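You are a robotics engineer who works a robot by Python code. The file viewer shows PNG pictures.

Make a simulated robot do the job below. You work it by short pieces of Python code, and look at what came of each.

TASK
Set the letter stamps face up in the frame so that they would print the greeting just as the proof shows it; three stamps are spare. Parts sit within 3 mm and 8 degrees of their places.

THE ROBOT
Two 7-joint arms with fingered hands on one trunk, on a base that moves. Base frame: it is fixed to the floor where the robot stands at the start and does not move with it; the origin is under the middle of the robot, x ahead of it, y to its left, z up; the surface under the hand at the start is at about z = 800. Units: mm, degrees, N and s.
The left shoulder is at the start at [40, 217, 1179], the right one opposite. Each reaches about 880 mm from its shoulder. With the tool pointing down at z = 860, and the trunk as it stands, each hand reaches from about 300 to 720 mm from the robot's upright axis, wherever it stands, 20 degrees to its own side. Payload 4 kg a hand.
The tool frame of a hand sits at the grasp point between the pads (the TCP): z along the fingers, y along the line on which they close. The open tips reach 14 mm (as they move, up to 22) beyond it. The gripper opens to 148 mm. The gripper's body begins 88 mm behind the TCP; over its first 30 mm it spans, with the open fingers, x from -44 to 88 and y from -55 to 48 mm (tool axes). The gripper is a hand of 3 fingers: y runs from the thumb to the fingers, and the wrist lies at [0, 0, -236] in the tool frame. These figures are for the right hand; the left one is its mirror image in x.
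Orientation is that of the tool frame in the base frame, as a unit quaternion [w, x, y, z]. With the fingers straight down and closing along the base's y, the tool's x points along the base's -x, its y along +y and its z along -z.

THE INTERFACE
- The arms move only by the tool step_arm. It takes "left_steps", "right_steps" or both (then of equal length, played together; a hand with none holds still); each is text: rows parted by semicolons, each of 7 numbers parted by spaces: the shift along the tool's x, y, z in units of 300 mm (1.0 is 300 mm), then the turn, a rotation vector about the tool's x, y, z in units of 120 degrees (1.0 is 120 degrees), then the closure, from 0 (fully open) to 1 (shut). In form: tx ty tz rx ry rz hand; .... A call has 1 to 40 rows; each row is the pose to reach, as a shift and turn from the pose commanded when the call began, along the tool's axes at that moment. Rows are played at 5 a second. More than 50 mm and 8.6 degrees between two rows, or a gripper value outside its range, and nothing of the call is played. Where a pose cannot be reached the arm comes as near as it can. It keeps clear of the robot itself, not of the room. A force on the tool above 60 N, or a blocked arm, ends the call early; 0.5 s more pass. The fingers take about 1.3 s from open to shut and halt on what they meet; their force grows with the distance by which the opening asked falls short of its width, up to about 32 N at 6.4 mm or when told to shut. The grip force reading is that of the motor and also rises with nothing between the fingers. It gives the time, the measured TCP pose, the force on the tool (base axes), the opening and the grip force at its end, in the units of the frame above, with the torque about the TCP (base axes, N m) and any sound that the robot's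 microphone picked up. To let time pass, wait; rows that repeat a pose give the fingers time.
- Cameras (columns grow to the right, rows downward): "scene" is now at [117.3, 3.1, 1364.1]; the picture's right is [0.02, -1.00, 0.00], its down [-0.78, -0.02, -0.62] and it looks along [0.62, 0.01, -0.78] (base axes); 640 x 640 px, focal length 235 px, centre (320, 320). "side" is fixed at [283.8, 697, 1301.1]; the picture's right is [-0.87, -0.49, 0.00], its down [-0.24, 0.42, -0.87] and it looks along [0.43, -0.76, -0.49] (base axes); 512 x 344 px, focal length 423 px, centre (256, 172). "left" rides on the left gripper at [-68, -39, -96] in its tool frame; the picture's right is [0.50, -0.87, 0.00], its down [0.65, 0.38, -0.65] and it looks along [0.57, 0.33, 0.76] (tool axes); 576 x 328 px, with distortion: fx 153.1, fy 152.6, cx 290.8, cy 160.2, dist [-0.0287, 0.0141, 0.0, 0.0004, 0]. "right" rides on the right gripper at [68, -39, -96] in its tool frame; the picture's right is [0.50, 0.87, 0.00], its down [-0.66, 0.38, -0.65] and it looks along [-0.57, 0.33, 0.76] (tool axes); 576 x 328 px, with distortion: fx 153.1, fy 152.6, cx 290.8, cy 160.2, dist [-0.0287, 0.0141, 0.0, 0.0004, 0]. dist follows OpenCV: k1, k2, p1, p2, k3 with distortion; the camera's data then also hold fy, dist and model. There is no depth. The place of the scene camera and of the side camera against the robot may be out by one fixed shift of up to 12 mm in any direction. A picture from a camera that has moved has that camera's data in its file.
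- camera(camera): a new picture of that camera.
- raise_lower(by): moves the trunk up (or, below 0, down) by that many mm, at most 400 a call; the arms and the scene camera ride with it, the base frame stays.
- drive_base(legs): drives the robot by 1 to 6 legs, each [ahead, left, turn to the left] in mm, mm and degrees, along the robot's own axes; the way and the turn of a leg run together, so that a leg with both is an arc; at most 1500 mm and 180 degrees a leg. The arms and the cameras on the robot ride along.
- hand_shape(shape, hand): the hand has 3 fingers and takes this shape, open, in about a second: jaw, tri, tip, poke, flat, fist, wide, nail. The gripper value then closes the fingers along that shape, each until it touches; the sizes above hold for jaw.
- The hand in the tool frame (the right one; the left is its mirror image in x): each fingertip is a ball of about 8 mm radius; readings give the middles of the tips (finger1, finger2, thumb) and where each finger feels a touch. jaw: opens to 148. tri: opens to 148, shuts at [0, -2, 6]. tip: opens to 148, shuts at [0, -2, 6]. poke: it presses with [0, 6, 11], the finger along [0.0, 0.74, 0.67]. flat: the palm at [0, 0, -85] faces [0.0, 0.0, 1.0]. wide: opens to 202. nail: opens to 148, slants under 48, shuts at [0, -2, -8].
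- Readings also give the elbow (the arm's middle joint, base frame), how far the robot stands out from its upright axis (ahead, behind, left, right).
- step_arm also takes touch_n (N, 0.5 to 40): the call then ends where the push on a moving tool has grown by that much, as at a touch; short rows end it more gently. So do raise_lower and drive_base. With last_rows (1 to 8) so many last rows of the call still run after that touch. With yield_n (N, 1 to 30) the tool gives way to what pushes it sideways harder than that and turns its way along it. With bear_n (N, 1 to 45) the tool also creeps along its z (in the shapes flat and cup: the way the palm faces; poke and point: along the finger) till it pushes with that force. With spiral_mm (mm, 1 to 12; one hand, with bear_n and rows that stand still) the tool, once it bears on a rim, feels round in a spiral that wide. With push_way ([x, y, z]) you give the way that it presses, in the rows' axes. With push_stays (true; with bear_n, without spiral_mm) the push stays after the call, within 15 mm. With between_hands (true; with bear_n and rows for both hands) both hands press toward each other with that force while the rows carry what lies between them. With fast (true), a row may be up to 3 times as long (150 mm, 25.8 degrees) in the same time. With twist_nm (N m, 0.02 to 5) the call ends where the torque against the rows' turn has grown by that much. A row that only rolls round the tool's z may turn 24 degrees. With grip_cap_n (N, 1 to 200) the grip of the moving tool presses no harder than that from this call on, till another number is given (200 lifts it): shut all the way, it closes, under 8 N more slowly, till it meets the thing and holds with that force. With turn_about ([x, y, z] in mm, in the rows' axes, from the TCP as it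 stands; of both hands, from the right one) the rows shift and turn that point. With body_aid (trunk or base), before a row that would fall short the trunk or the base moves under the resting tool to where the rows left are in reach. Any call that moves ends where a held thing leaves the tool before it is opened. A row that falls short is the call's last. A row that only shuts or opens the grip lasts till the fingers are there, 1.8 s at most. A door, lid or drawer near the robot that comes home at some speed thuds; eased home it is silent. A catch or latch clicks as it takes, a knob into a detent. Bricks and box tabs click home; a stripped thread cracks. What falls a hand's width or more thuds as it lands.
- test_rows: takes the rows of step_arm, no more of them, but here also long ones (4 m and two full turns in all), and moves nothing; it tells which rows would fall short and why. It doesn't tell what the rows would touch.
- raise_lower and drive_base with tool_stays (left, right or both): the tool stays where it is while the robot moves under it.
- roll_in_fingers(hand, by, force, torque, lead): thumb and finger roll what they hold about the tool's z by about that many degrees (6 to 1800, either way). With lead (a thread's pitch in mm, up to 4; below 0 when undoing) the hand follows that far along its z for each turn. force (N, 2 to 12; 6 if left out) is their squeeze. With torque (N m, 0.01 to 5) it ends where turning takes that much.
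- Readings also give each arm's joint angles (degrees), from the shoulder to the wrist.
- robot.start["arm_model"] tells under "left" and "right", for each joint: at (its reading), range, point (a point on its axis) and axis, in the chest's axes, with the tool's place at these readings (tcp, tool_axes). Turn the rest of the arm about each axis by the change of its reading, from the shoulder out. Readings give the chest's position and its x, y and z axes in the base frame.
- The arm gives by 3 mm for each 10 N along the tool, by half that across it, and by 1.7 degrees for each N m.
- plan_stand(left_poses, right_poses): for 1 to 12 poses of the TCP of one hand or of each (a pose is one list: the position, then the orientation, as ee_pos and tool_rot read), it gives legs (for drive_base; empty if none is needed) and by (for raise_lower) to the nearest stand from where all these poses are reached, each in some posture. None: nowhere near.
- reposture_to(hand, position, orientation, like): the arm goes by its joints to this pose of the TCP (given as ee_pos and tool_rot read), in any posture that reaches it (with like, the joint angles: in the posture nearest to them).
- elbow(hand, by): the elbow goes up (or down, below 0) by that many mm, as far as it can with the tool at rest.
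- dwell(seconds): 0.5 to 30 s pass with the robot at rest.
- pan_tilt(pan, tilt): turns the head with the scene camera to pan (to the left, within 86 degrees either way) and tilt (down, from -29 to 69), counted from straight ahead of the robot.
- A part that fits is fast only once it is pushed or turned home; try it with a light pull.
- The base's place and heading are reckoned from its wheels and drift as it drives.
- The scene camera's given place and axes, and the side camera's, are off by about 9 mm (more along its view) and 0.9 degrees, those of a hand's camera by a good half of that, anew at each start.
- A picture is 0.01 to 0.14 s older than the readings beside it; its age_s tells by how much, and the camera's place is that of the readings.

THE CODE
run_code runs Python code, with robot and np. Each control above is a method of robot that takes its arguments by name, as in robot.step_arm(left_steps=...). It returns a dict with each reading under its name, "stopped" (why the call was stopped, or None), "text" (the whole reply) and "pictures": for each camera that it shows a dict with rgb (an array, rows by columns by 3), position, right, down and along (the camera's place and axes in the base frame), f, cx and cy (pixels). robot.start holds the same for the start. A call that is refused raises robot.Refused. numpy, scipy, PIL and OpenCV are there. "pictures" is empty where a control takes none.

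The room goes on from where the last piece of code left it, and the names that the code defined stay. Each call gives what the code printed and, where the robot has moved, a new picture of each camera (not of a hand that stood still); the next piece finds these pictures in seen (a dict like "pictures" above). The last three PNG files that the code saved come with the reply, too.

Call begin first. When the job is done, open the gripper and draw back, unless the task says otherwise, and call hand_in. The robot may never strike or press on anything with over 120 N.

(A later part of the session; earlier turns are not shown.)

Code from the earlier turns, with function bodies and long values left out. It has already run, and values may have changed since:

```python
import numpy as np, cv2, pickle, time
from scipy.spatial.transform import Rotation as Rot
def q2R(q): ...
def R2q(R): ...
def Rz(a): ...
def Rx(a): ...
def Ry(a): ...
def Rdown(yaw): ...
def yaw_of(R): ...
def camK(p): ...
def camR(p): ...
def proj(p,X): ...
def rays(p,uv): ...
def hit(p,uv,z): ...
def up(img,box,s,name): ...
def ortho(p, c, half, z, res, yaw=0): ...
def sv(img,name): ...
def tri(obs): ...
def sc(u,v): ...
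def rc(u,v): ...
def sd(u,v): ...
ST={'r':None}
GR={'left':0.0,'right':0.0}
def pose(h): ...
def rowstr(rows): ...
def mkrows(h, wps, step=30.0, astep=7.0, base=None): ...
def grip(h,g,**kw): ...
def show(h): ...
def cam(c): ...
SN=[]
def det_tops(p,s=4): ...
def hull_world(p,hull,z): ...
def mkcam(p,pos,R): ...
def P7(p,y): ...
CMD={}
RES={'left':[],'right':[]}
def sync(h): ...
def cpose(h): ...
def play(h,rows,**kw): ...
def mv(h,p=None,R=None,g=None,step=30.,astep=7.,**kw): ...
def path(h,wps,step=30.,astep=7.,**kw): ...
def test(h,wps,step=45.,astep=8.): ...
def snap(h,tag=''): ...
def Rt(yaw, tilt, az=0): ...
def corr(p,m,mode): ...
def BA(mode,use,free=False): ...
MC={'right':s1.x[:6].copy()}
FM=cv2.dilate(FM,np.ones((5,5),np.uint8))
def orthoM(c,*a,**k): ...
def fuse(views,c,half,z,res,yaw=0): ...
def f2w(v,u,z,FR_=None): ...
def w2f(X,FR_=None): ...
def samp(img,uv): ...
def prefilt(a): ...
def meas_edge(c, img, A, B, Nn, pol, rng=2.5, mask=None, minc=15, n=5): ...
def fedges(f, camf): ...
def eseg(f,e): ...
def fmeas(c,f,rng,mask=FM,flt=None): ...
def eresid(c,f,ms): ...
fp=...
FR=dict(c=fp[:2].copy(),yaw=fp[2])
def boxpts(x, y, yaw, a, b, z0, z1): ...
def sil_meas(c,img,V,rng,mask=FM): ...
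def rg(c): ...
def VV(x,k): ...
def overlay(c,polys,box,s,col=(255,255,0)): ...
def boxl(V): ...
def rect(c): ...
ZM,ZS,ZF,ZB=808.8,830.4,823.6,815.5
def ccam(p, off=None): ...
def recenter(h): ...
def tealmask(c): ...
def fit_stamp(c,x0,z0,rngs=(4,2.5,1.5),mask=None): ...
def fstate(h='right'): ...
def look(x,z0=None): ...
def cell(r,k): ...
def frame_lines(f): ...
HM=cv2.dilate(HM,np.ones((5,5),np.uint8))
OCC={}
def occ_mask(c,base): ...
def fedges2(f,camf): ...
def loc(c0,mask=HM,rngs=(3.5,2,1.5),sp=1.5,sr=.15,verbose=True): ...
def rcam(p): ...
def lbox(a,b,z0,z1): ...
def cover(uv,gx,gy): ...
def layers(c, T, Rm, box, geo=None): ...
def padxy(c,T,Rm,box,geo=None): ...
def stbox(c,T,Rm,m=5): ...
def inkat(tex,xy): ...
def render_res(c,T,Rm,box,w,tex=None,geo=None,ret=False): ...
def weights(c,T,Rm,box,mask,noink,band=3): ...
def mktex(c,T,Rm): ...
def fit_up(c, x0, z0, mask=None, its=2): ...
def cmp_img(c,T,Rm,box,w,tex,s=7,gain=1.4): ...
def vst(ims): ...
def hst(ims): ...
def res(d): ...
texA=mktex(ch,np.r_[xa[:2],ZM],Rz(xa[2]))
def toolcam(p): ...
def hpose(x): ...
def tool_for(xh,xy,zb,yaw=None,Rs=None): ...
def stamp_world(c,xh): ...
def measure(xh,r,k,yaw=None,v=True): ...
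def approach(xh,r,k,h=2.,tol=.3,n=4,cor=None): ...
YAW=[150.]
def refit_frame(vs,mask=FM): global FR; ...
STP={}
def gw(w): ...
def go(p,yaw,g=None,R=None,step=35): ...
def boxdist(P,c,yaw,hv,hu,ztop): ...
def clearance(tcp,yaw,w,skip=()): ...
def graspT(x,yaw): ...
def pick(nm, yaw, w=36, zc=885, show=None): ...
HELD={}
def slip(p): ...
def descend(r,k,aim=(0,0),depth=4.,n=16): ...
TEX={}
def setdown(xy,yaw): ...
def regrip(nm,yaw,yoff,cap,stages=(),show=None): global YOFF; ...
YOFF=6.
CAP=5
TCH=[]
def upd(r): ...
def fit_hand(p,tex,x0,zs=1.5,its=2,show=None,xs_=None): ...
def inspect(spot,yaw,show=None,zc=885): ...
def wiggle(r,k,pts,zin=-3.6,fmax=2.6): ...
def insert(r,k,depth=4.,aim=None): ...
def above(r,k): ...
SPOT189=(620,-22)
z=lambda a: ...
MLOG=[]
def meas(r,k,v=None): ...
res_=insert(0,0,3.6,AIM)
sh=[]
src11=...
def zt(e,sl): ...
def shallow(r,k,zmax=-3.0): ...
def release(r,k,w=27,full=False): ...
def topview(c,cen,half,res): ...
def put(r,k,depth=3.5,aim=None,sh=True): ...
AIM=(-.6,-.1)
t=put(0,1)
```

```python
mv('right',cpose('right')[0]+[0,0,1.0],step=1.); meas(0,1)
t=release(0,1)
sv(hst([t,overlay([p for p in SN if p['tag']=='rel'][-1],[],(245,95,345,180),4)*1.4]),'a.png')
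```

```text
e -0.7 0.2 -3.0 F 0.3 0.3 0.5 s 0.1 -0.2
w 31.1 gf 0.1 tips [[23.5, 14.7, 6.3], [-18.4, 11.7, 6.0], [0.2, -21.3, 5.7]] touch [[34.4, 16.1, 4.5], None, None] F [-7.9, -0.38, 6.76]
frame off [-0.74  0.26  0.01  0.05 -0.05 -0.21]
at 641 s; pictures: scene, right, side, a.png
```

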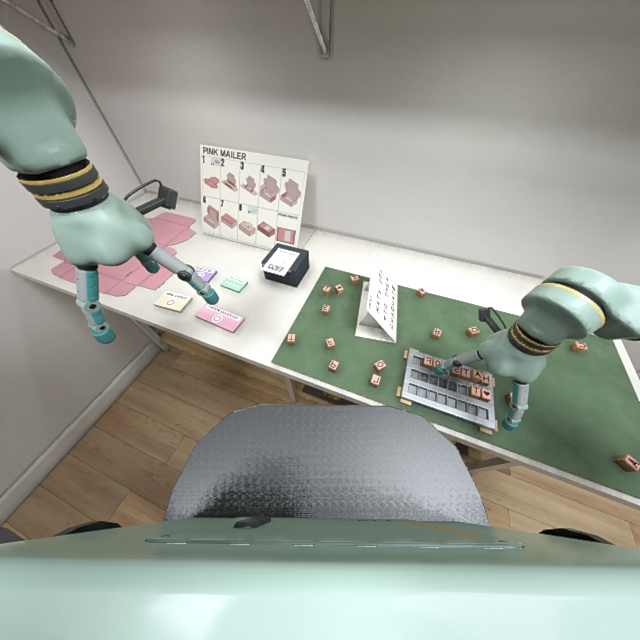

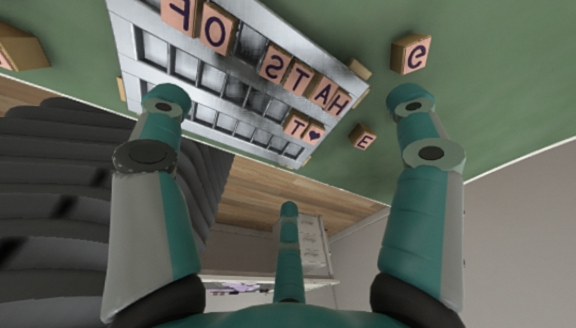

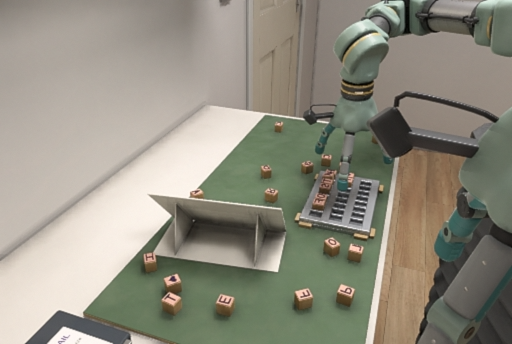

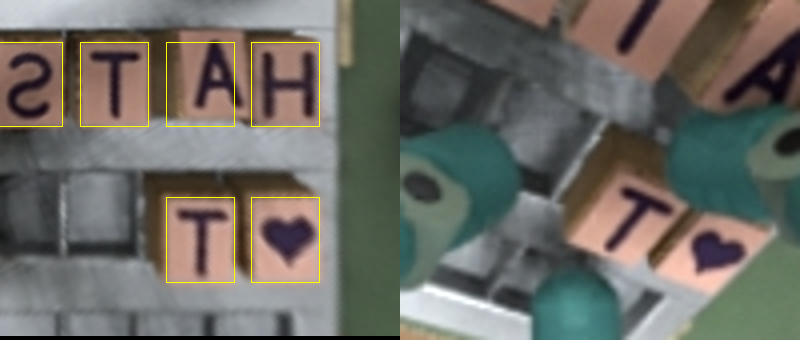

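```python
def fit_seat(c,r,k,show=None,tex=None):
    # pose of a stamp in the frame from its top: top middle offset and rotation
    tex_,yw=TEX[(r,k)] if tex is None else tex; T0=np.r_[cell(r,k),ZB+21.7]; mask=tealmask(c)|FM; x=np.zeros(3)
    def ps(x):
        Rm=Rz(FR['yaw'])@Rot.from_rotvec([-x[1]/21.7,x[0]/21.7,np.radians(x[2])]).as_matrix()@Rz(yw-FR['yaw'])
        return T0+Rz(FR['yaw'])@[x[0],x[1],0]-Rm[:,2]*21.7,Rm
    return ps
TEX[(1,1)]=(texA,FR['yaw'])
mv('right',[520,-70,900],Rdown(189.3),0.); upd(robot.dwell(seconds=0.5))
c1=loc(rcam(snap('right','chk')),mask=FM)
go([530,-60,895],60); upd(robot.dwell(seconds=0.5)); c2=loc(rcam(snap('right','chk')),mask=FM)
r=upd(robot.hand_shape(shape='poke',hand='right')); GR['right']=0; upd(robot.dwell(seconds=1)); fstate()
sv(vst([hst([topview(c,cell(1,1),(25,40),7) for c in (c1,c2)]),snap('right')['rgb']]),'a.png')
print(w2f(c1['position'])-w2f(np.r_[cell(1,1),837]),w2f(c2['position'])-w2f(np.r_[cell(1,1),837]))
```

```text
loc n 46 err 0.17 tcp-cmd [-0.48  1.53  0.33] [-0.15 -0.39 -0.25]
loc n 58 err 0.11 tcp-cmd [ 0.32  1.19 -1.48] [-0.21  0.15 -0.19]
w 0.0 gf 0.0 tips [[16.1, 10.6, -32.0], [-17.7, 9.8, -33.0], [-0.5, 0.6, 5.7]] touch None F [0.28, 0.18, 0.14]
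[ 57.69  41.17 154.79] [ -9.99 -64.34 147.97]
at 649 s; pictures: scene, right, side, a.png
```

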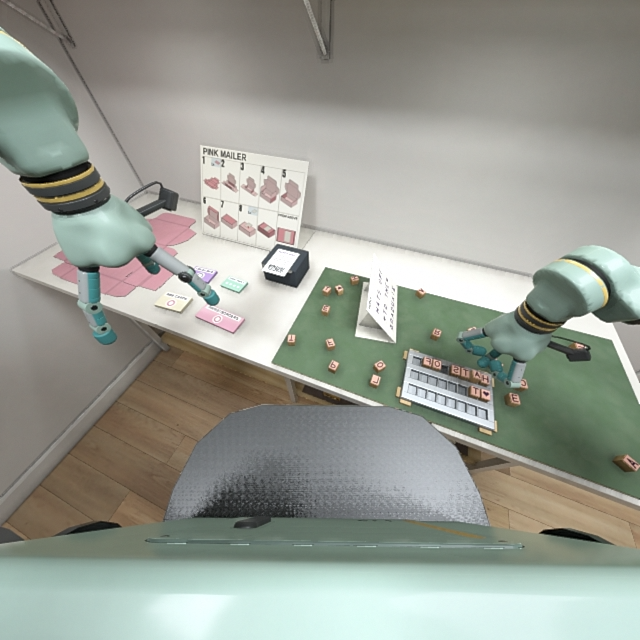

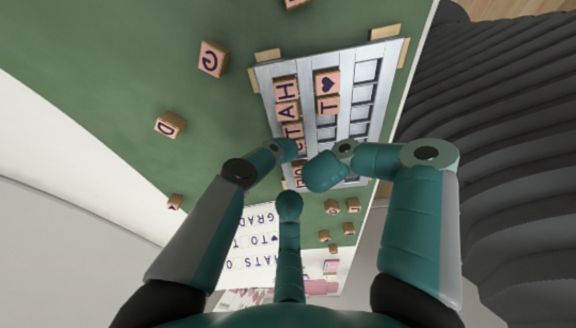

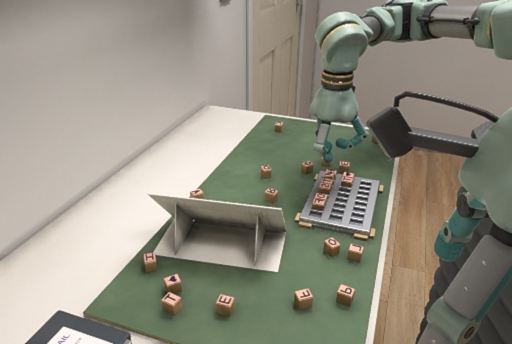

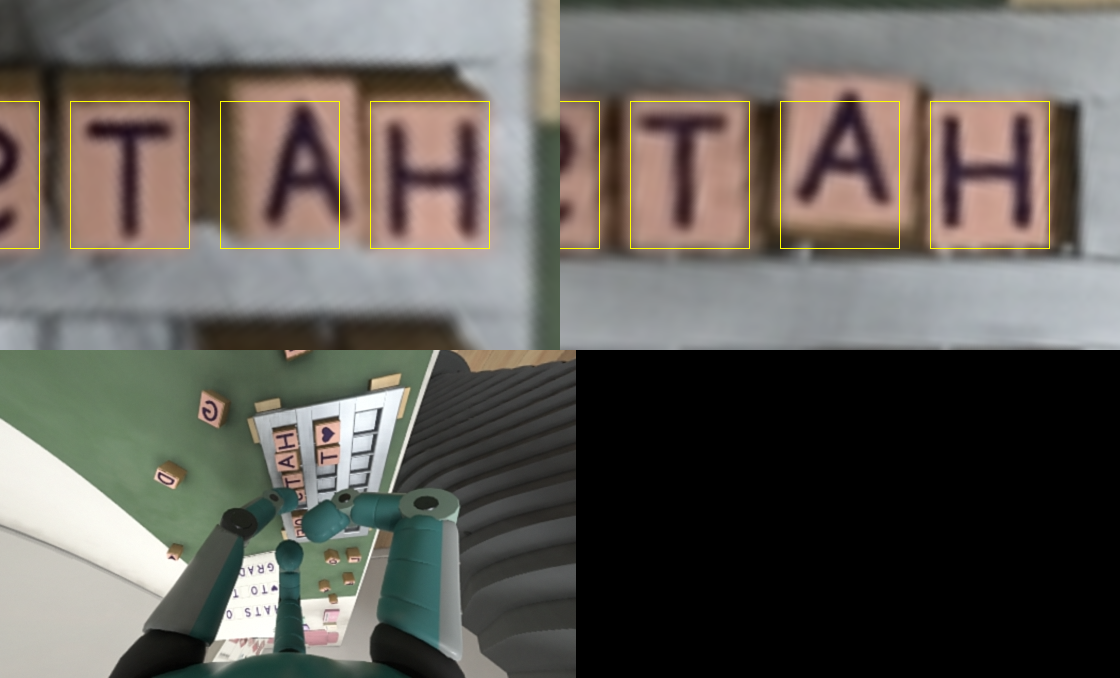

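```python
def press(r,k,dv,du,drag=(0,0),yaw=99.,f=3.5):
    Rf=Rz(FR['yaw']); P_=np.r_[cell(r,k),ZB+21.7+15]+Rf@[dv,du,0]
    go(P_+[0,0,25],yaw); mv('right',P_+[0,0,6],step=5)
    for dz in np.arange(4,-6,-1.):
        mv('right',P_+[0,0,dz],step=1.); upd(robot.dwell(seconds=0.5)); F=Rf.T@ST['r']['right_mean force']; print(dz,F,ST['r'].get('right_touch'))
        if F[2]>f: break
    if any(drag):
        mv('right',P_+[0,0,dz-.5]+Rf@np.r_[drag,0],step=.7); upd(robot.dwell(seconds=0.5)); print('drag',Rf.T@ST['r']['right_mean force'],ST['r']['right_ee_pos'])
    mv('right',cpose('right')[0]+[0,0,10],step=2); mv('right',cpose('right')[0]+[0,0,35],step=10)
press(1,1,-3,2,drag=(-2,1.5))
mv('right',np.r_[cell(1,1),890]+Rz(FR['yaw'])@[-10,30,0]); upd(robot.dwell(seconds=0.5))
c2=loc(rcam(snap('right','chk')),mask=HM|FM)
sv(topview(c2,cell(1,1),(25,40),7),'a.png')
```

```text
4.0 [ 0.24 -0.45 -0.08] None
3.0 [ 0.28 -0.19  0.07] None
2.0 [0.66 0.35 2.38] [None, None, [-0.3, 2.7, 14.5]]
1.0 [ 0.95 -0.89  5.66] [None, None, [0.0, 1.5, 15.0]]
drag [ 1.29 -1.78  6.5 ] [526.2, -66.5, 854.5]
loc n 7 err 0.06 tcp-cmd [-0.41  0.15 -1.3 ] [-0.13  0.09 -0.01]
at 662 s; pictures: scene, right, side, a.png
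```

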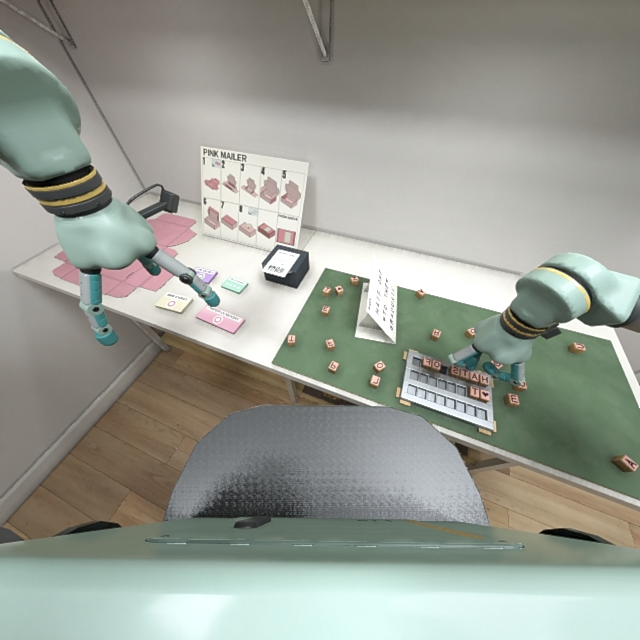

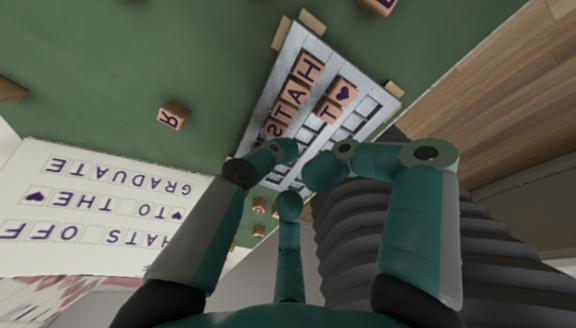

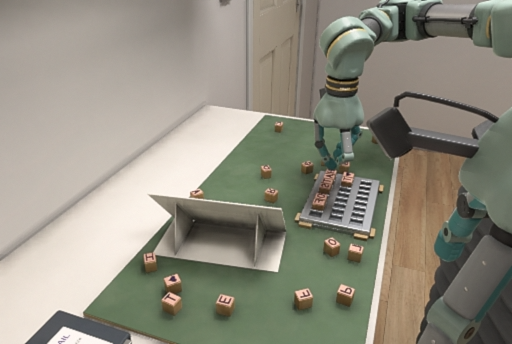

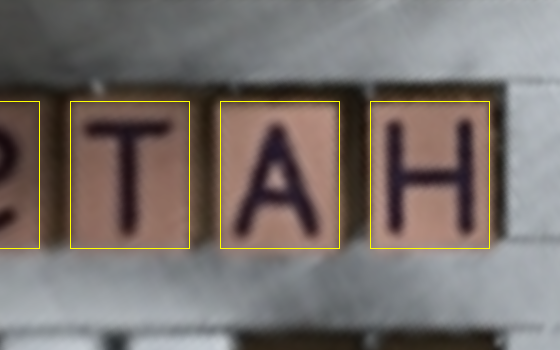

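```python
src12 = r'''
ZG=835.6
def pick(nm,yaw,w=36,zc=885,wh=70):
    x=STP[nm].copy(); x[2]=yaw+((x[2]-yaw+90)%180-90); T=graspT(x,x[2])
    p0,_=cpose('right')
    if p0[2]<zc-3: mv('right',[*p0[:2],zc])
    go([*T[:2],zc],x[2],gw(wh))
    mv('right',[*T[:2],856],g=gw(wh),step=10); upd(robot.dwell(seconds=0.7))
    p=snap('right','hover'); c=rcam(p); x1,er=fit_up(c,x,ZM,its=2); tex=mktex(c,np.r_[x1[:2],ZM],Rz(x1[2]))
    cc=corr(p,MC['right'],'cmd'); dlt=cc['position']-c['position']
    print(nm,'fit',x1,'moved',x1-x,'rms %.1f'%er,'cmd-real',dlt)
    if er>8.5 or np.abs(x1-x)[:2].max()>5 or abs(x1[2]-x[2])>8: raise RuntimeError('bad fit')
    STP[nm][:2]=x1[:2]
    T=graspT(x1,x1[2]); cl=clearance(T,x1[2],w,(nm,)); 
    if cl[0]<0.5: raise RuntimeError('clearance %s'%(cl,))
    T=T+dlt*[1,1,.7]; R=Rdown(x1[2]); YAW[0]=x1[2]
    mv('right',T+[0,0,16],R,gw(w)); mv('right',T,R,step=4)
    for i in range(4):
        upd(robot.dwell(seconds=0.6))
        if ST['r'].get('right_touch') or abs(ST['r']['right_mean force'][2])>1.3:
            fstate(); raise RuntimeError('touch before closing')
        xp=fit_hand(snap('right','pre'),tex,[0,YOFF,-4.5,0,0,0],its=1); d=xp[:3]-[-.2,YOFF,-4.6]
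        if (abs(d[2])<.7 and abs(d[0])<.9 and abs(d[1])<1.3) or i==3: break
        T=T+Rz(x1[2])@np.clip(d*.8,-1.5,1.5); mv('right',T,R,step=1)
    grip('right',1.0,grip_cap_n=CAP); upd(robot.dwell(seconds=0.8))
    r=mv('right',T+[0,0,40],step=8)
    if r['stopped']: raise RuntimeError('lost')
    HELD.update(nm=nm,tex=tex,x=STP.pop(nm))
def inspect(spot,yaw,show=None,zc=885):
    TCH.clear(); p0,_=cpose('right')
    if p0[2]<zc-3: mv('right',[*p0[:2],zc])
    go([*spot,zc],yaw); mv('right',[*spot,863],step=10)
    for i in range(4): upd(robot.dwell(seconds=0.5))
    if len(TCH)<3: fstate(); raise RuntimeError('no three touches')
    t=np.mean(TCH,0); tx=-(t[0,0]+t[1,0])/2; ty=t[2,1]+9.3; print('touch x %.2f y %.2f'%(tx,ty),'z',t[:,2],'fy',t[:2,1],len(TCH))
    p=snap('right','held')
    HELD['xh']=fit_hand(p,HELD['tex'],[tx,ty,-4.3,-2,0,0],show=show,xs_=.25); HELD['ref']=p; HELD['yaw']=yaw
def gap(r,k,side=1):
    # room between the opened finger and the next row's top edge
    c=HELD['c']; out=[]
    for sx in (1,-1):
        C=w2f(c['vp']+c['vR']@[sx*19.2,11,6]); D=w2f(c['vp']+c['vR']@[sx*(19.2+6.12),11+3.54,6-7.07])-C
        if D[0]*side>0:
            a=np.array([abs(D[0]),D[2]]); a/=np.linalg.norm(a); dv=side*((r+side)*fp[7]-C[0])-10.8; dz=C[2]-(ZB+21.7)
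            return dv*a[1]+dz*a[0]-9.1
def ready(r,k,side=1,want=.7):
    Rf=Rz(FR['yaw'])
    for i in range(8):
        e,er,F,sl=MLOG[-1][2:]; g=gap(r,k,side); z=zt(e,sl); print('  gap %.1f'%g,end='')
        if z>-1.7: d=[0,0,-.7]
        elif g>want: break
        elif z<-3.0: d=[-.5*side if F[0]*side<1.2 else 0,0,.9]
        elif F[0]*side<2.2: d=[-.7*side,0,.3 if z<-2.4 else 0]
        else: break
        mv('right',cpose('right')[0]+Rf@d,step=1.); meas(r,k)
    print()
    return gap(r,k,side)
def put(r,k,depth=3.3,aim=None,side=1):
    if aim is None: aim=(0,.35) if abs(HELD['yaw']-FR['yaw'])<90 else AIM
    above(r,k); res=insert(r,k,depth,aim); print(HELD['nm'],res)
    if res!='in': fstate(); raise RuntimeError(res)
    if side:
        g=ready(r,k,side)
        if g<0 or zt(MLOG[-1][2],MLOG[-1][5])>-1.5: raise RuntimeError('gap')
    return release(r,k)
'''
open('h12.py','w').write(src12); exec(src12)
upd(robot.hand_shape(shape='tip',hand='right')); GR['right']=0
mv('right',[500,0,900])
x=STP['O1']; print(test('right',[([470,60,900],Rdown(220),None),(np.r_[graspT(x,331)[:2],885],Rdown(331),None),(graspT(x,331),Rdown(331),None)])['text'][:300])
```

```text
right hand would fall short: row 24, 25, 26, 27, 28, 29, 30, 31, 32 (row 24: joint 5, 7 at its end (1 is at the shoulder); short by 3.0 mm and 44.0 degrees; another posture of the arm reaches the last pose; with body_aid the robot looks for a place from which the rows are in reach)
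right fingertips
at 664 s; pictures: scene, right, side
```

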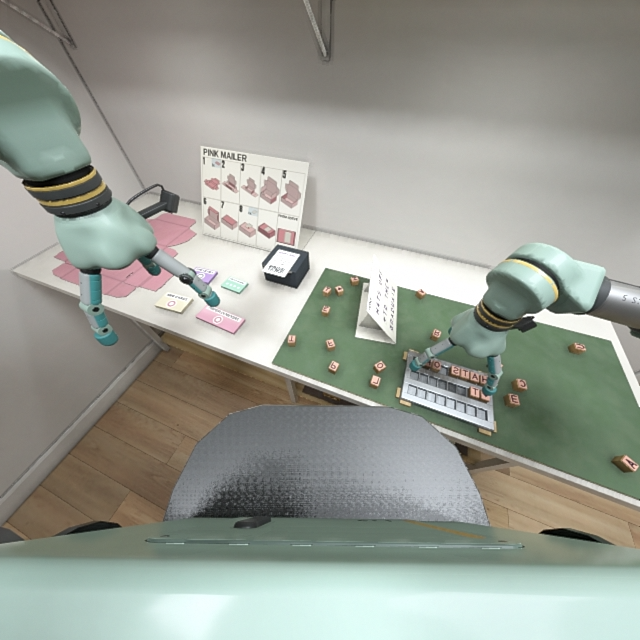

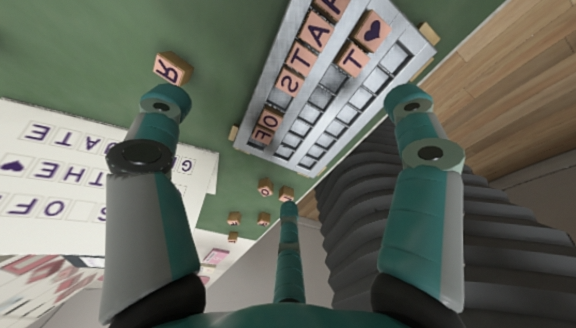

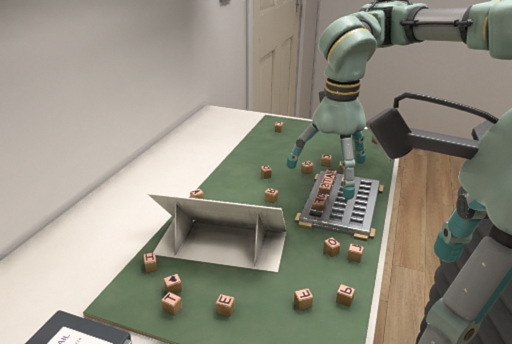

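```python
go([470,60,900],220,gw(70))
t_=test('right',[(np.r_[graspT(x,331)[:2],885],Rdown(331),None),(graspT(x,331),Rdown(331),None)])['text']; print(t_[:300])
if t_.startswith('every'):
    sh=[]
    pick('O1',331); show('right')
    mv('right',[*cpose('right')[0][:2],890]); go([500,20,890],250)
    inspect(SPOT189,FR['yaw']+180,show=sh); sv(sh[0],'a.png')
```

```text
every row is in reach
right fingertips at the last pose, as now bent (base frame): [[424.0, 162.0, 828.0], [485.0, 127.0, 829.0], [425.0, 90.0, 829.0]]
O1 fit [447.13 131.05 330.43] moved [-0.21 -0.14 -0.15] rms 3.7 cmd-real [-0.4  -1.2   0.54]
in hand: top [ 0.81  5.53 -5.43] rot [ 1.18 -0.24 -0.07] bottom [  0.91   5.98 -27.12] rms 5.4
in hand: top [-1.09  7.16 -4.24] rot [1.26 0.25 0.08] bottom [ -1.19   7.64 -25.93] rms 5.0
right t 681.9 p [443.6 125.7 873.7] yaw -29.5 z [ 0. -0. -1.] F [-0.3, 0.0, 0.5] w 11.2 gf 5.2 J [97.2, 34.9, -113.8, 127.8, -122.3, 84.5, -141.9]
touch x 1.08 y 9.25 z [5.38 5.17 4.77] fy [7.38 7.8 ] 6
in hand: top [ 0.85  9.09 -3.27] rot [-2.57 -1.4   0.54] bottom [  1.39   8.12 -24.94] rms 5.8
at 692 s; pictures: scene, right, side, a.png
```

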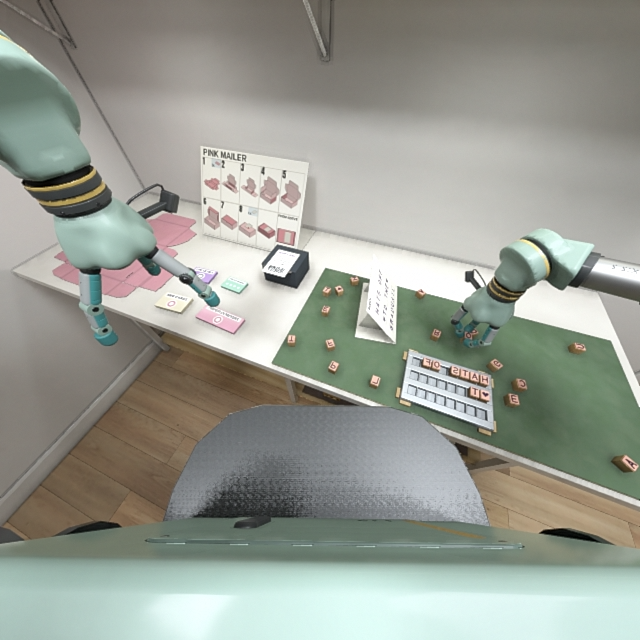

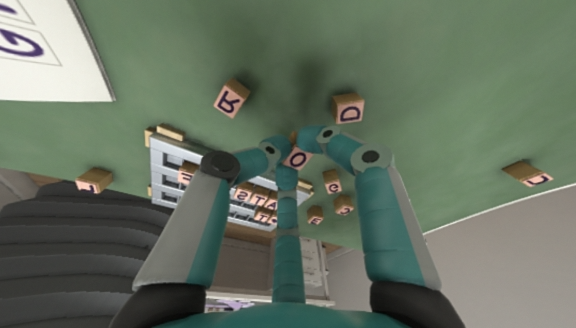

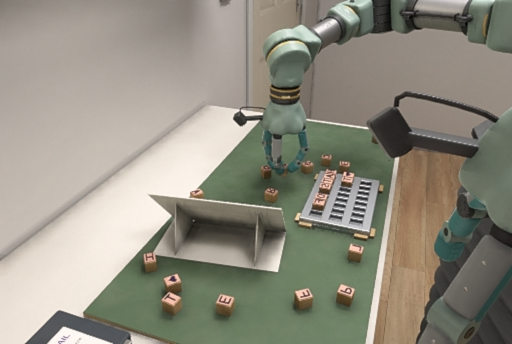

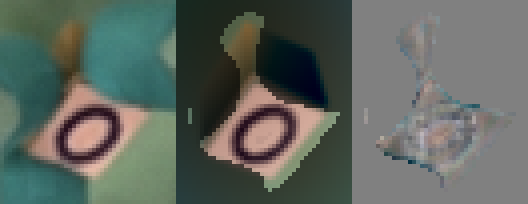

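```python
t=put(0,2); sv(t,'a.png')
```

```text
e 0.5 -0.3 7.5 F -0.2 -0.1 0.2 s 0.2 0.1
 e -0.7 0.3 2.5 F 0.0 -0.2 -0.2 s 0.2 0.1
 e 0.4 -0.5 1.3 F 0.1 0.1 0.2 s 0.2 0.1
 e 0.1 0.4 2.1 F -0.2 0.1 -0.2 s 0.2 0.1
 e -0.4 0.2 1.8 F -0.3 -0.0 0.2 s 0.2 0.1
 e -1.0 -0.3 0.2 F 0.0 0.0 0.1 s 0.2 0.1
 e -1.0 -0.2 -0.7 F 0.3 0.3 0.2 s 0.2 0.1
 e -0.6 0.8 -2.0 F -0.0 -0.2 -0.6 s 0.3 0.1
  down  e 0.2 0.8 -3.3 F -0.5 0.1 -0.0 s 0.1 0.4
  down  e 0.2 0.6 -3.4 F -0.3 0.0 0.0 s 0.2 0.4
  down  e 0.0 0.4 -5.3 F -0.6 0.1 1.0 s -0.0 0.5
O1 in
  gap -2.5 e -0.4 0.7 -4.2 F -0.0 -0.0 -0.3 s 0.3 0.0
  gap -1.5 e -1.6 0.9 -3.4 F 1.0 -0.7 0.1 s 0.3 -0.0
  gap 0.0 e -1.9 0.9 -2.4 F 1.3 0.0 -0.3 s 0.7 -0.2
  gap 0.8
w 26.4 gf 0.0 tips [[18.5, 10.3, 6.1], [-18.5, 11.2, 6.3], [-0.3, -21.8, 6.3]] touch None F [0.05, -0.15, -0.35]
frame off [-0.68  0.59 -0.53 -0.01 -0.04 -0.14]
at 717 s; pictures: scene, right, side, a.png
```

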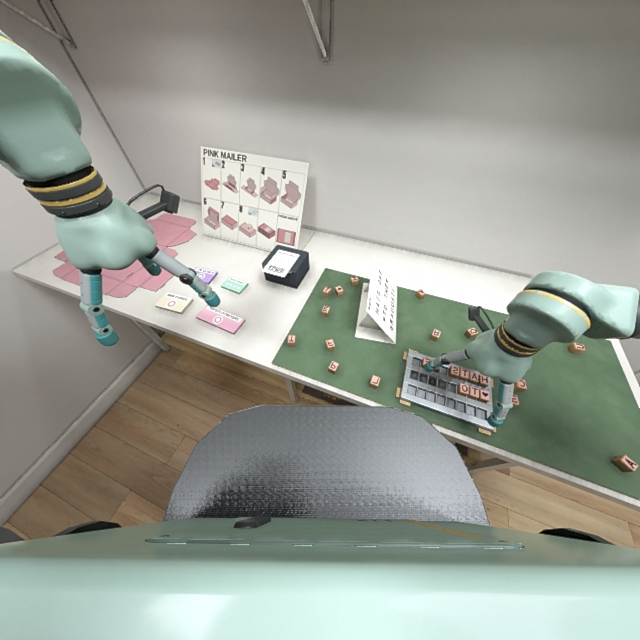

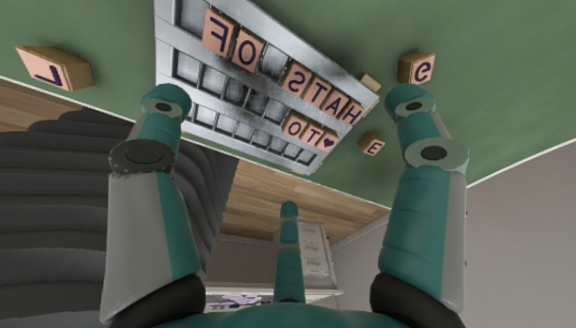

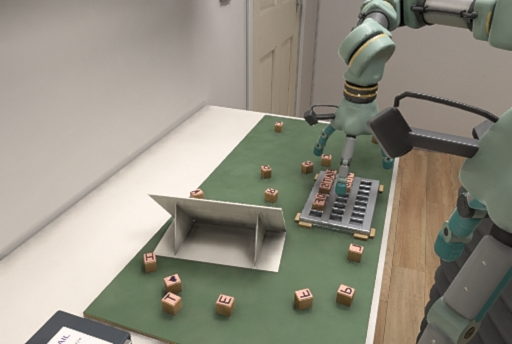

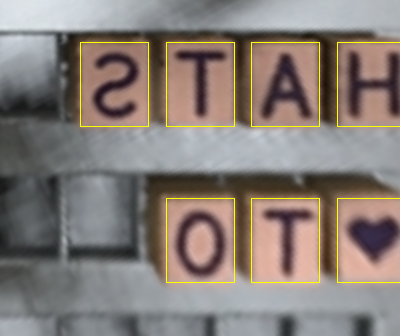

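```python
src13 = r'''
def release(r,k,w=27,full=False):
    grip('right',gw(w)); upd(robot.dwell(seconds=0.5)); fstate(); snap('right','rel'); p0,_=cpose('right')
    mv('right',p0+[0,0,12],step=3); mv('right',p0+[0,0,40]+Rz(FR['yaw'])@[25 if r<0 else 0,0,0],None,0.,step=8); upd(robot.dwell(seconds=0.5))
    OCC[(r,k)]=HELD['nm']; TEX[(r,k)]=(HELD['tex'],HELD['yaw'])
    p=snap('right','chk'); c=loc(rcam(p),mask=FM,verbose=False); print('frame off',c['d'])
    return topview(c,cell(r,k)+Rz(FR['yaw'])[:2,0]*(18 if r<1 else 0),(42,50),4)
def job(nm,pyaw,r,k,side=1,**kw):
    sh=[]; pick(nm,pyaw,**kw); inspect(SPOT189,FR['yaw']+180,show=sh); sv(sh[0],'a.png')
    t=put(r,k,side=side); sv(hst([t,sh[0]]),'a.png')
'''
open('h13.py','w').write(src13); exec(src13)
AIM=(-.6,.15)
job('G',60,-1,0)
```

```text
G fit [ 598.72 -115.23   60.13] moved [ 0.32 -1.28 -0.36] rms 3.9 cmd-real [-0.88 -0.85  2.1 ]
in hand: top [ 0.24  6.77 -6.55] rot [ 0.99 -0.56  0.22] bottom [  0.45   7.15 -28.24] rms 5.2
in hand: top [ 0.97  5.89 -5.26] rot [ 0.07 -0.48  0.45] bottom [  1.16   5.91 -26.96] rms 5.0
in hand: top [-1.18  5.72 -2.92] rot [-0.1  -0.27  0.3 ] bottom [ -1.07   5.68 -24.62] rms 5.4
in hand: top [-0.1   6.71 -5.63] rot [ 1.13 -1.08  0.14] bottom [  0.31   7.14 -27.33] rms 5.2
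touch x 0.18 y 10.44 z [5.24 4.7  4.64] fy [8.89 9.  ] 7
in hand: top [-0.07 10.01 -4.5 ] rot [-2.79 -1.39  0.39] bottom [  0.46   8.96 -26.17] rms 7.0
 e 3.4 1.4 5.3 F -0.4 -0.1 -0.1 s 0.0 0.0
 e 2.2 0.1 5.1 F -0.2 -0.0 -0.3 s -0.0 0.0
 e 0.9 0.4 3.8 F -0.0 0.3 -0.4 s -0.3 0.1
 e 0.7 0.4 1.7 F 0.0 -0.1 0.1 s -0.3 0.1
 e -0.9 -0.2 1.4 F 0.1 0.3 0.0 s -0.6 0.1
 e -0.8 0.2 0.3 F 0.8 -0.3 0.5 s -0.4 -0.1
 e -0.4 -0.0 0.0 F 0.7 -0.4 1.2 s -0.5 0.2
 e -0.6 -0.1 -2.8 F 0.0 -0.1 0.2 s -0.5 0.1
  down  e -0.5 -0.3 -4.0 F 0.2 -0.3 0.0 s -0.5 -0.1
G in
  gap 0.2 e -0.7 0.1 -3.3 F 0.6 -0.3 -0.2 s -0.5 -0.1
  gap 0.7
w 27.4 gf 0.1 tips [[19.0, 10.3, 5.7], [-18.5, 10.6, 6.9], [0.3, -20.7, 5.5]] touch None F [-0.1, 0.23, 0.25]
frame off [-0.21  0.34  1.21  0.06  0.05 -0.1 ]
at 764 s; pictures: scene, right, side, a.png
```

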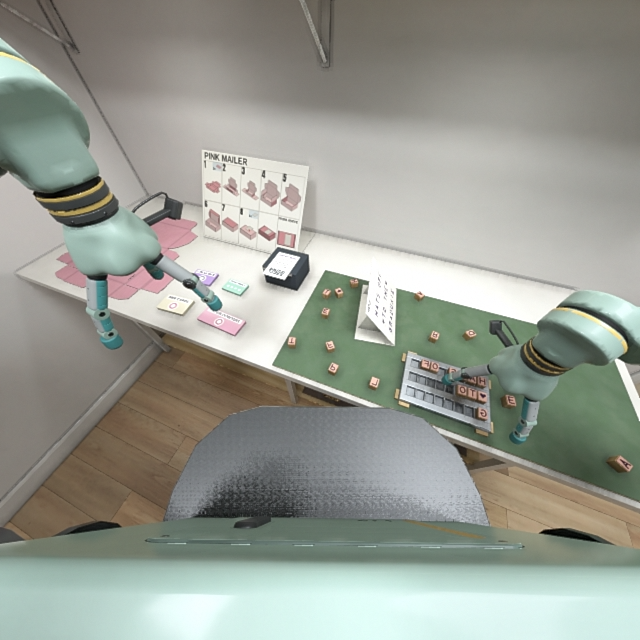

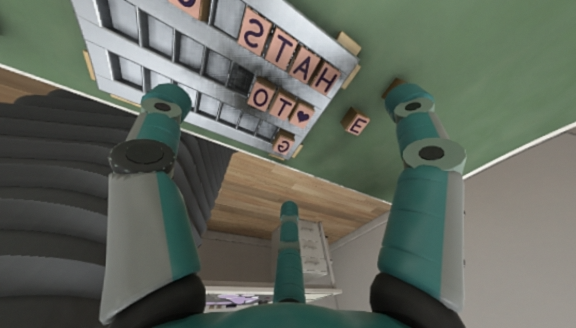

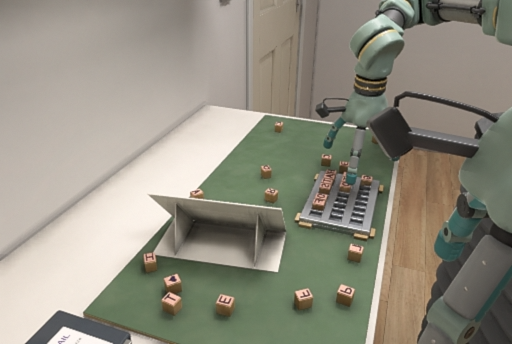

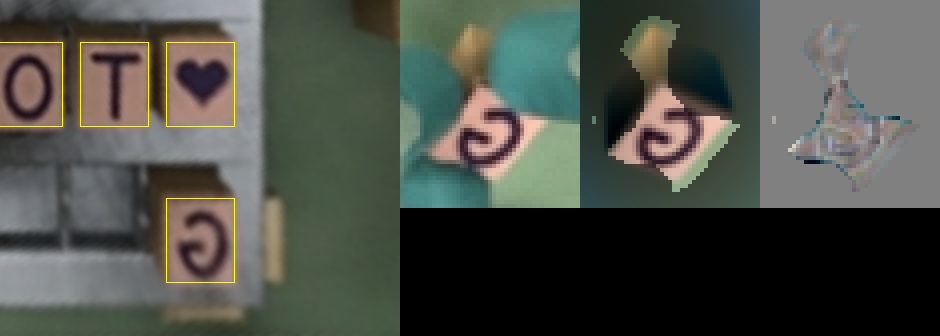

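```python
src12b=src12.replace("d=xp[:3]-[-.2,YOFF,-4.6]","d=xp[:3]-[-.2,YOFF,-5.0]").replace("abs(d[2])<.7 and abs(d[0])<.9 and abs(d[1])<1.3","abs(d[2])<.85 and abs(d[0])<1.2 and abs(d[1])<1.6").replace("np.clip(d*.8,-1.5,1.5)","np.clip(d*.6,-1.2,1.2)").replace("ZG=835.6","ZG=835.4")
open('h12.py','w').write(src12b); exec(src12b)
job('R',-1,-1,1)
```

```text
OFF [ 5.17  1.18 -3.89] [-0.33  0.31  0.18]
R fit [615.62  35.08  -1.53] moved [-1.35 -1.02 -0.42] rms 3.6 cmd-real [-5.34 -1.79  0.8 ]
in hand: top [ 1.15  5.51 -3.52] rot [ 0.49 -0.7   0.16] bottom [  1.41   5.7  -25.21] rms 5.2
in hand: top [-0.31  6.07 -5.66] rot [ 1.31 -0.34  0.56] bottom [ -0.19   6.56 -27.36] rms 4.9
OFF [ 5.94  1.91 -0.2 ] [-0.17  0.16 -0.05]
touch x 0.19 y 9.20 z [5.1  4.7  6.08] fy [8.03 7.99] 8
in hand: top [ 0.13 10.17 -6.44] rot [-8.25  1.97  2.69] bottom [ -0.54   7.04 -27.9 ] rms 20.6
OFF [ 4.28  0.04 -4.9 ] [0.11 0.32 0.09]
 e 2.3 0.9 5.3 F 0.1 0.0 -0.5 s 0.2 -0.3
 e 1.4 1.9 5.1 F 0.1 -0.0 -0.3 s 0.2 -0.3
 e 1.3 0.4 2.2 F 0.0 -0.1 0.2 s 0.2 -0.3
 e 1.0 1.1 2.1 F -0.1 -0.3 0.0 s 0.3 -0.1
OFF [ 4.64  3.71 -1.02] [-0.12  0.25 -0.03]
 e 0.5 1.8 1.0 F -0.1 -0.1 0.0 s 0.3 -0.1
 e -0.5 -0.9 0.9 F -0.1 -0.4 0.1 s 0.3 -0.3
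 e -0.8 -0.9 0.3 F -0.5 -0.1 0.1 s 0.3 -0.3
 e -1.1 -0.6 -0.6 F 0.2 -0.0 -0.1 s 0.3 -0.3
 e -0.6 -0.2 -1.1 F 0.2 0.0 -0.4 s 0.3 -0.3
 e -0.6 -0.1 -1.1 F 0.2 0.2 0.2 s 0.3 -0.3
 e -1.3 -0.3 -2.4 F 0.1 -0.1 0.1 s 0.3 -0.3
  down  e -0.7 -0.3 -4.4 F 0.2 -0.1 0.6 s 0.5 -0.3
R in
  gap 0.5OFF [ 6.3   0.59 -1.12] [-0.12  0.25 -0.03]
 e -0.4 -0.8 -2.5 F -0.2 0.2 0.1 s 0.0 -0.1
  gap 1.5
OFF [ 6.5   0.59 -0.92] [-0.12  0.25 -0.03]
w 28.0 gf 0.1 tips [[17.4, 11.9, 6.6], [-19.2, 11.5, 6.0], [0.4, -21.2, 6.0]] touch None F [-0.22, -0.06, 0.13]
frame off [ 0.03  0.36 -0.03  0.03 -0.04 -0.03]
at 815 s; pictures: scene, right, side, a.png
```

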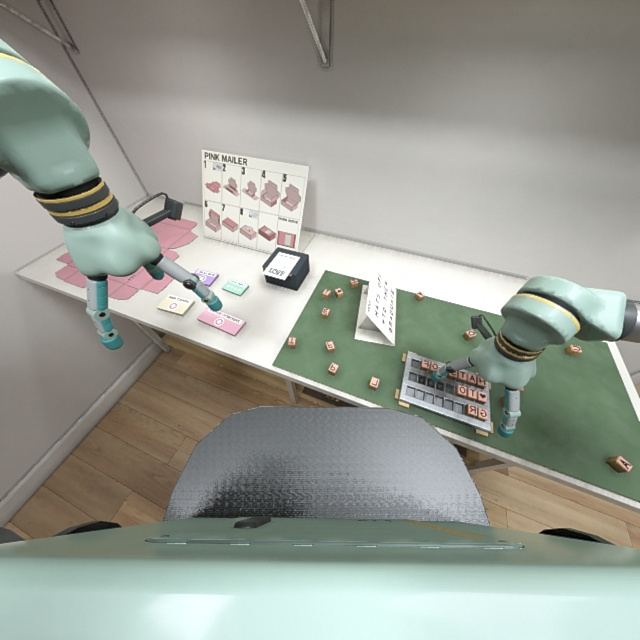

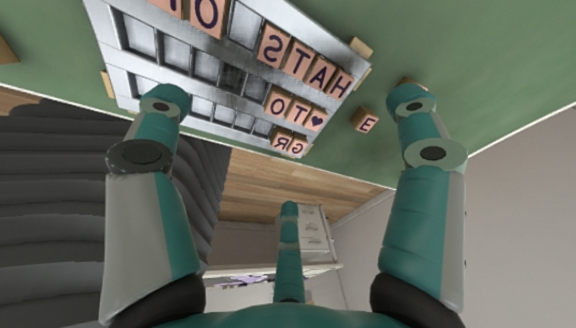

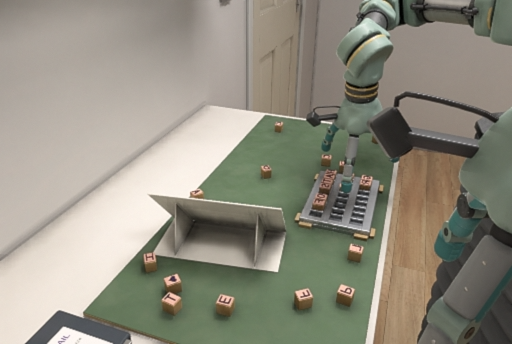

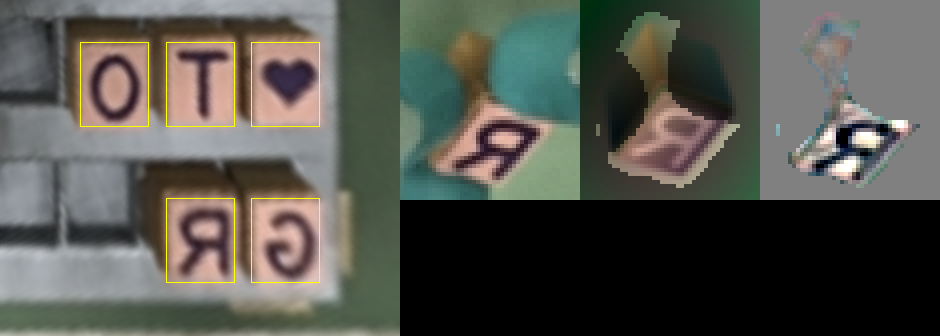

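```python
src14 = r'''
def recenter(h,n=6):
    o=np.mean(RES[h][-n:],0); p,R=CMD[h]
    CMD[h]=(p+o[:3],Rot.from_rotvec(np.radians(o[3:])).as_matrix()@R); RES[h][:]=[r-o for r in RES[h]]
    return o
def hrms(p,tex,x):
    c=toolcam(p); T,Rm=hpose(np.array(x,float)); box=stbox(c,T,Rm); w=weights(c,T,Rm,box,tealmask(c),False)
    return np.sqrt(np.mean(render_res(c,T,Rm,box,w,tex)**2))
def fit_multi(p,tex,tx,ty,show=None):
    cand=sorted([(hrms(p,tex,[tx,ty+dy,z,t,0,0]),ty+dy,z,t) for dy in (-1,0,1) for z in (-3,-4.5,-6) for t in (2,-3,-8,-13)])
    _,y,z,t=cand[0]; x=fit_hand(p,tex,[tx,y,z,t,0,0],zs=2.,show=show,xs_=.25,its=3)
    return x,hrms(p,tex,x)
def inspect(spot,yaw,show=None,zc=885):
    TCH.clear(); p0,_=cpose('right')
    if p0[2]<zc-3: mv('right',[*p0[:2],zc])
    go([*spot,zc],yaw); mv('right',[*spot,865],step=10)
    for i in range(4): upd(robot.dwell(seconds=0.5))
    if len(TCH)<3: fstate(); raise RuntimeError('no three touches')
    t=np.mean(TCH,0); tx=-(t[0,0]+t[1,0])/2; ty=t[2,1]+9.3; print('touch x %.2f y %.2f'%(tx,ty),'z',t[:,2],'fy',t[:2,1],'off',recenter('right'))
    p=snap('right','held')
    HELD['xh'],er=fit_multi(p,HELD['tex'],tx,ty,show); HELD['ref']=p; HELD['yaw']=yaw
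    if er>9.5: sv(show[0],'a.png'); raise RuntimeError('poor in-hand fit')
'''
open('h14.py','w').write(src14); exec(src14)
print(recenter('right',10))
sh=[]; print(fit_multi(HELD['ref'],HELD['tex'],.19,9.2,sh)); sv(sh[0],'a.png')
```

```text
[ 4.8   0.95 -0.73 -0.12  0.25 -0.04]
in hand: top [-0.03 10.49 -2.5 ] rot [-11.27   1.16   0.55] bottom [ -0.45   6.24 -23.78] rms 7.1
(array([ -0.03,  10.49,  -2.5 , -11.27,   1.16,   0.55]), np.float64(7.156727690060277))
at 815 s; pictures: a.png
```

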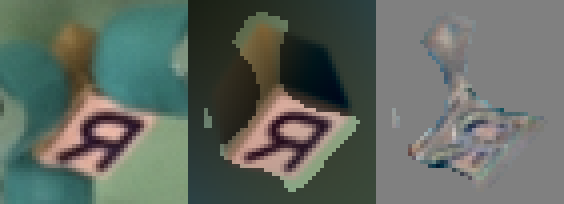

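```python
job('A2',65.5,-1,2)
```

```text
A2 fit [748.26 113.53  65.43] moved [-0.92 -0.8  -0.08] rms 4.8 cmd-real [-0.99 -2.65  0.39]
in hand: top [ 0.99  5.8  -4.28] rot [-0.34  0.07 -0.18] bottom [  0.96   5.67 -25.98] rms 4.9
touch x -0.09 y 14.57 z [5.3  4.99 6.1 ] fy [8.31 8.8 ] off [ 0.13  0.99  0.26 -0.01 -0.08  0.25]
in hand: top [-0.31 14.79 -4.18] rot [-10.63  -2.34  -2.81] bottom [  0.47  10.77 -25.49] rms 7.9
 e -1.3 1.2 8.0 F -0.2 0.1 -0.2 s 0.3 -0.1 n14
 e 0.3 -0.5 2.8 F -0.1 0.4 -0.0 s 0.3 -0.1 n10
 e -1.3 0.9 1.9 F -0.3 -0.4 -0.0 s 0.3 -0.1 n12
 e -0.3 0.5 1.6 F -0.2 0.1 0.0 s 0.3 -0.1 n11
 e -0.3 -0.5 -0.4 F -0.0 0.1 0.0 s 0.3 -0.1 n10
 e -0.6 0.3 -0.4 F 0.1 -0.0 -0.3 s 0.4 -0.0 n13
 e 0.3 0.0 -1.0 F -0.1 0.2 -0.0 s 0.4 -0.4 n12
 e -0.3 0.6 -2.2 F 0.1 -0.4 0.4 s -0.2 -0.3 n13
  down  e -0.3 0.3 -3.1 F 0.3 -0.1 0.1 s -0.1 -0.3 n11
A2 in
  gap 0.3 e -0.9 0.1 -2.6 F 0.6 -0.2 0.5 s 0.2 -0.6 n13
  gap 1.2
w 31.2 gf 0.1 tips [[23.3, 13.9, 6.1], [-19.0, 11.4, 5.9], [-0.2, -21.3, 6.4]] touch [[31.1, 15.6, 6.3], None, None] F [-2.63, 0.8, 1.85]
frame off [-1.33  0.04  0.78  0.04 -0.06  0.01]
at 860 s; pictures: scene, right, side, a.png
```

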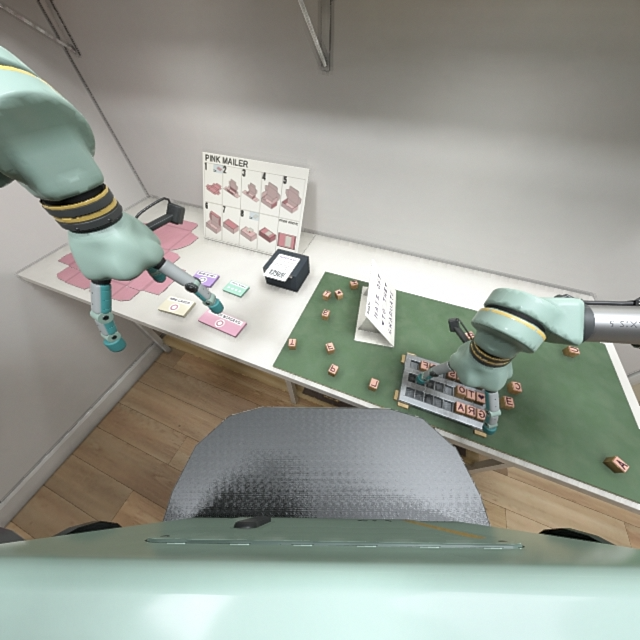

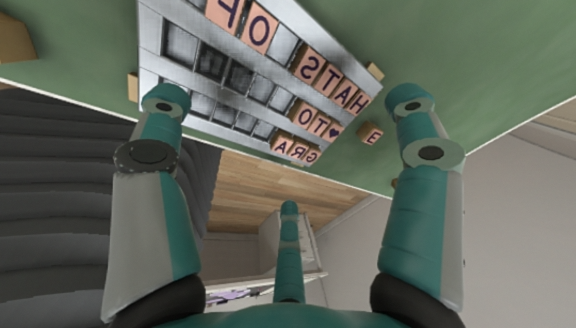

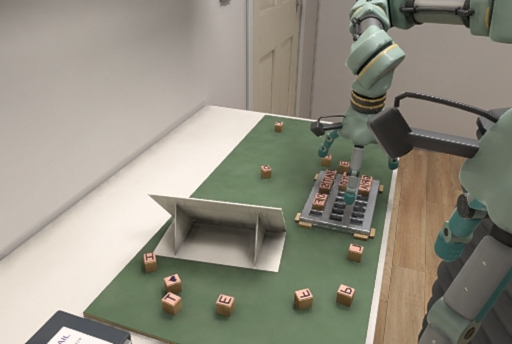

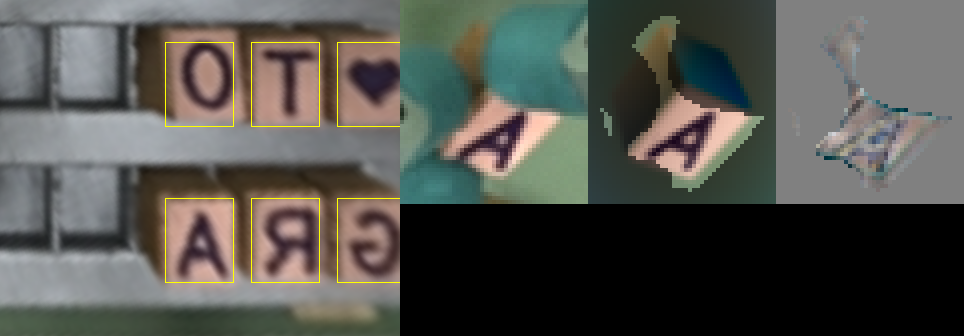

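```python
src15 = r'''
YOFF=4.5
def press(r,k,dv,du,drag=(0,0),yaw=99.,f=3.):
    Rf=Rz(FR['yaw']); P_=np.r_[cell(r,k),ZB+21.7+15]+Rf@[dv,du,0]
    go(P_+[0,0,25],yaw); mv('right',P_+[0,0,8],step=5); recenter('right')
    for dz in np.arange(5,-6,-1.):
        mv('right',P_+[0,0,dz],step=1.); upd(robot.dwell(seconds=0.5)); F=Rf.T@ST['r']['right_mean force']
        if F[2]>f: break
    print('press',(r,k),dz,F,ST['r'].get('right_touch'))
    if any(drag):
        mv('right',P_+[0,0,dz-.5]+Rf@np.r_[drag,0],step=.7); upd(robot.dwell(seconds=0.5)); print('drag',Rf.T@ST['r']['right_mean force'])
    mv('right',cpose('right')[0]+[0,0,10],step=2); mv('right',cpose('right')[0]+[0,0,30],step=10)
def shape(s):
    upd(robot.hand_shape(shape=s,hand='right')); GR['right']=0
def overview(yaw=99.,z=900,off=(0,55),res=5):
    go(np.r_[f2w(*off,0)[:2],z],yaw,0.); upd(robot.dwell(seconds=0.6)); c=loc(rcam(snap('right','chk')),mask=FM,verbose=False)
    return c,topview(c,FR['c'],(62,95),res)
'''
open('h15.py','w').write(src15); exec(src15)
mv('right',[500,-60,900]); shape('poke')
press(0,2,-3,3,drag=(-1.2,1.2))
mv('right',[*cpose('right')[0][:2],900]); shape('tip')
c,t=overview(yaw=69.,off=(0,20)); sv(t,'a.png')
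```

```text
press (0, 2) 0.0 [ 0.89 -0.06  5.26] [None, None, [0.7, 2.4, 13.8]]
drag [ 0.1  -1.54  5.98]
at 881 s; pictures: scene, right, side, a.png
```

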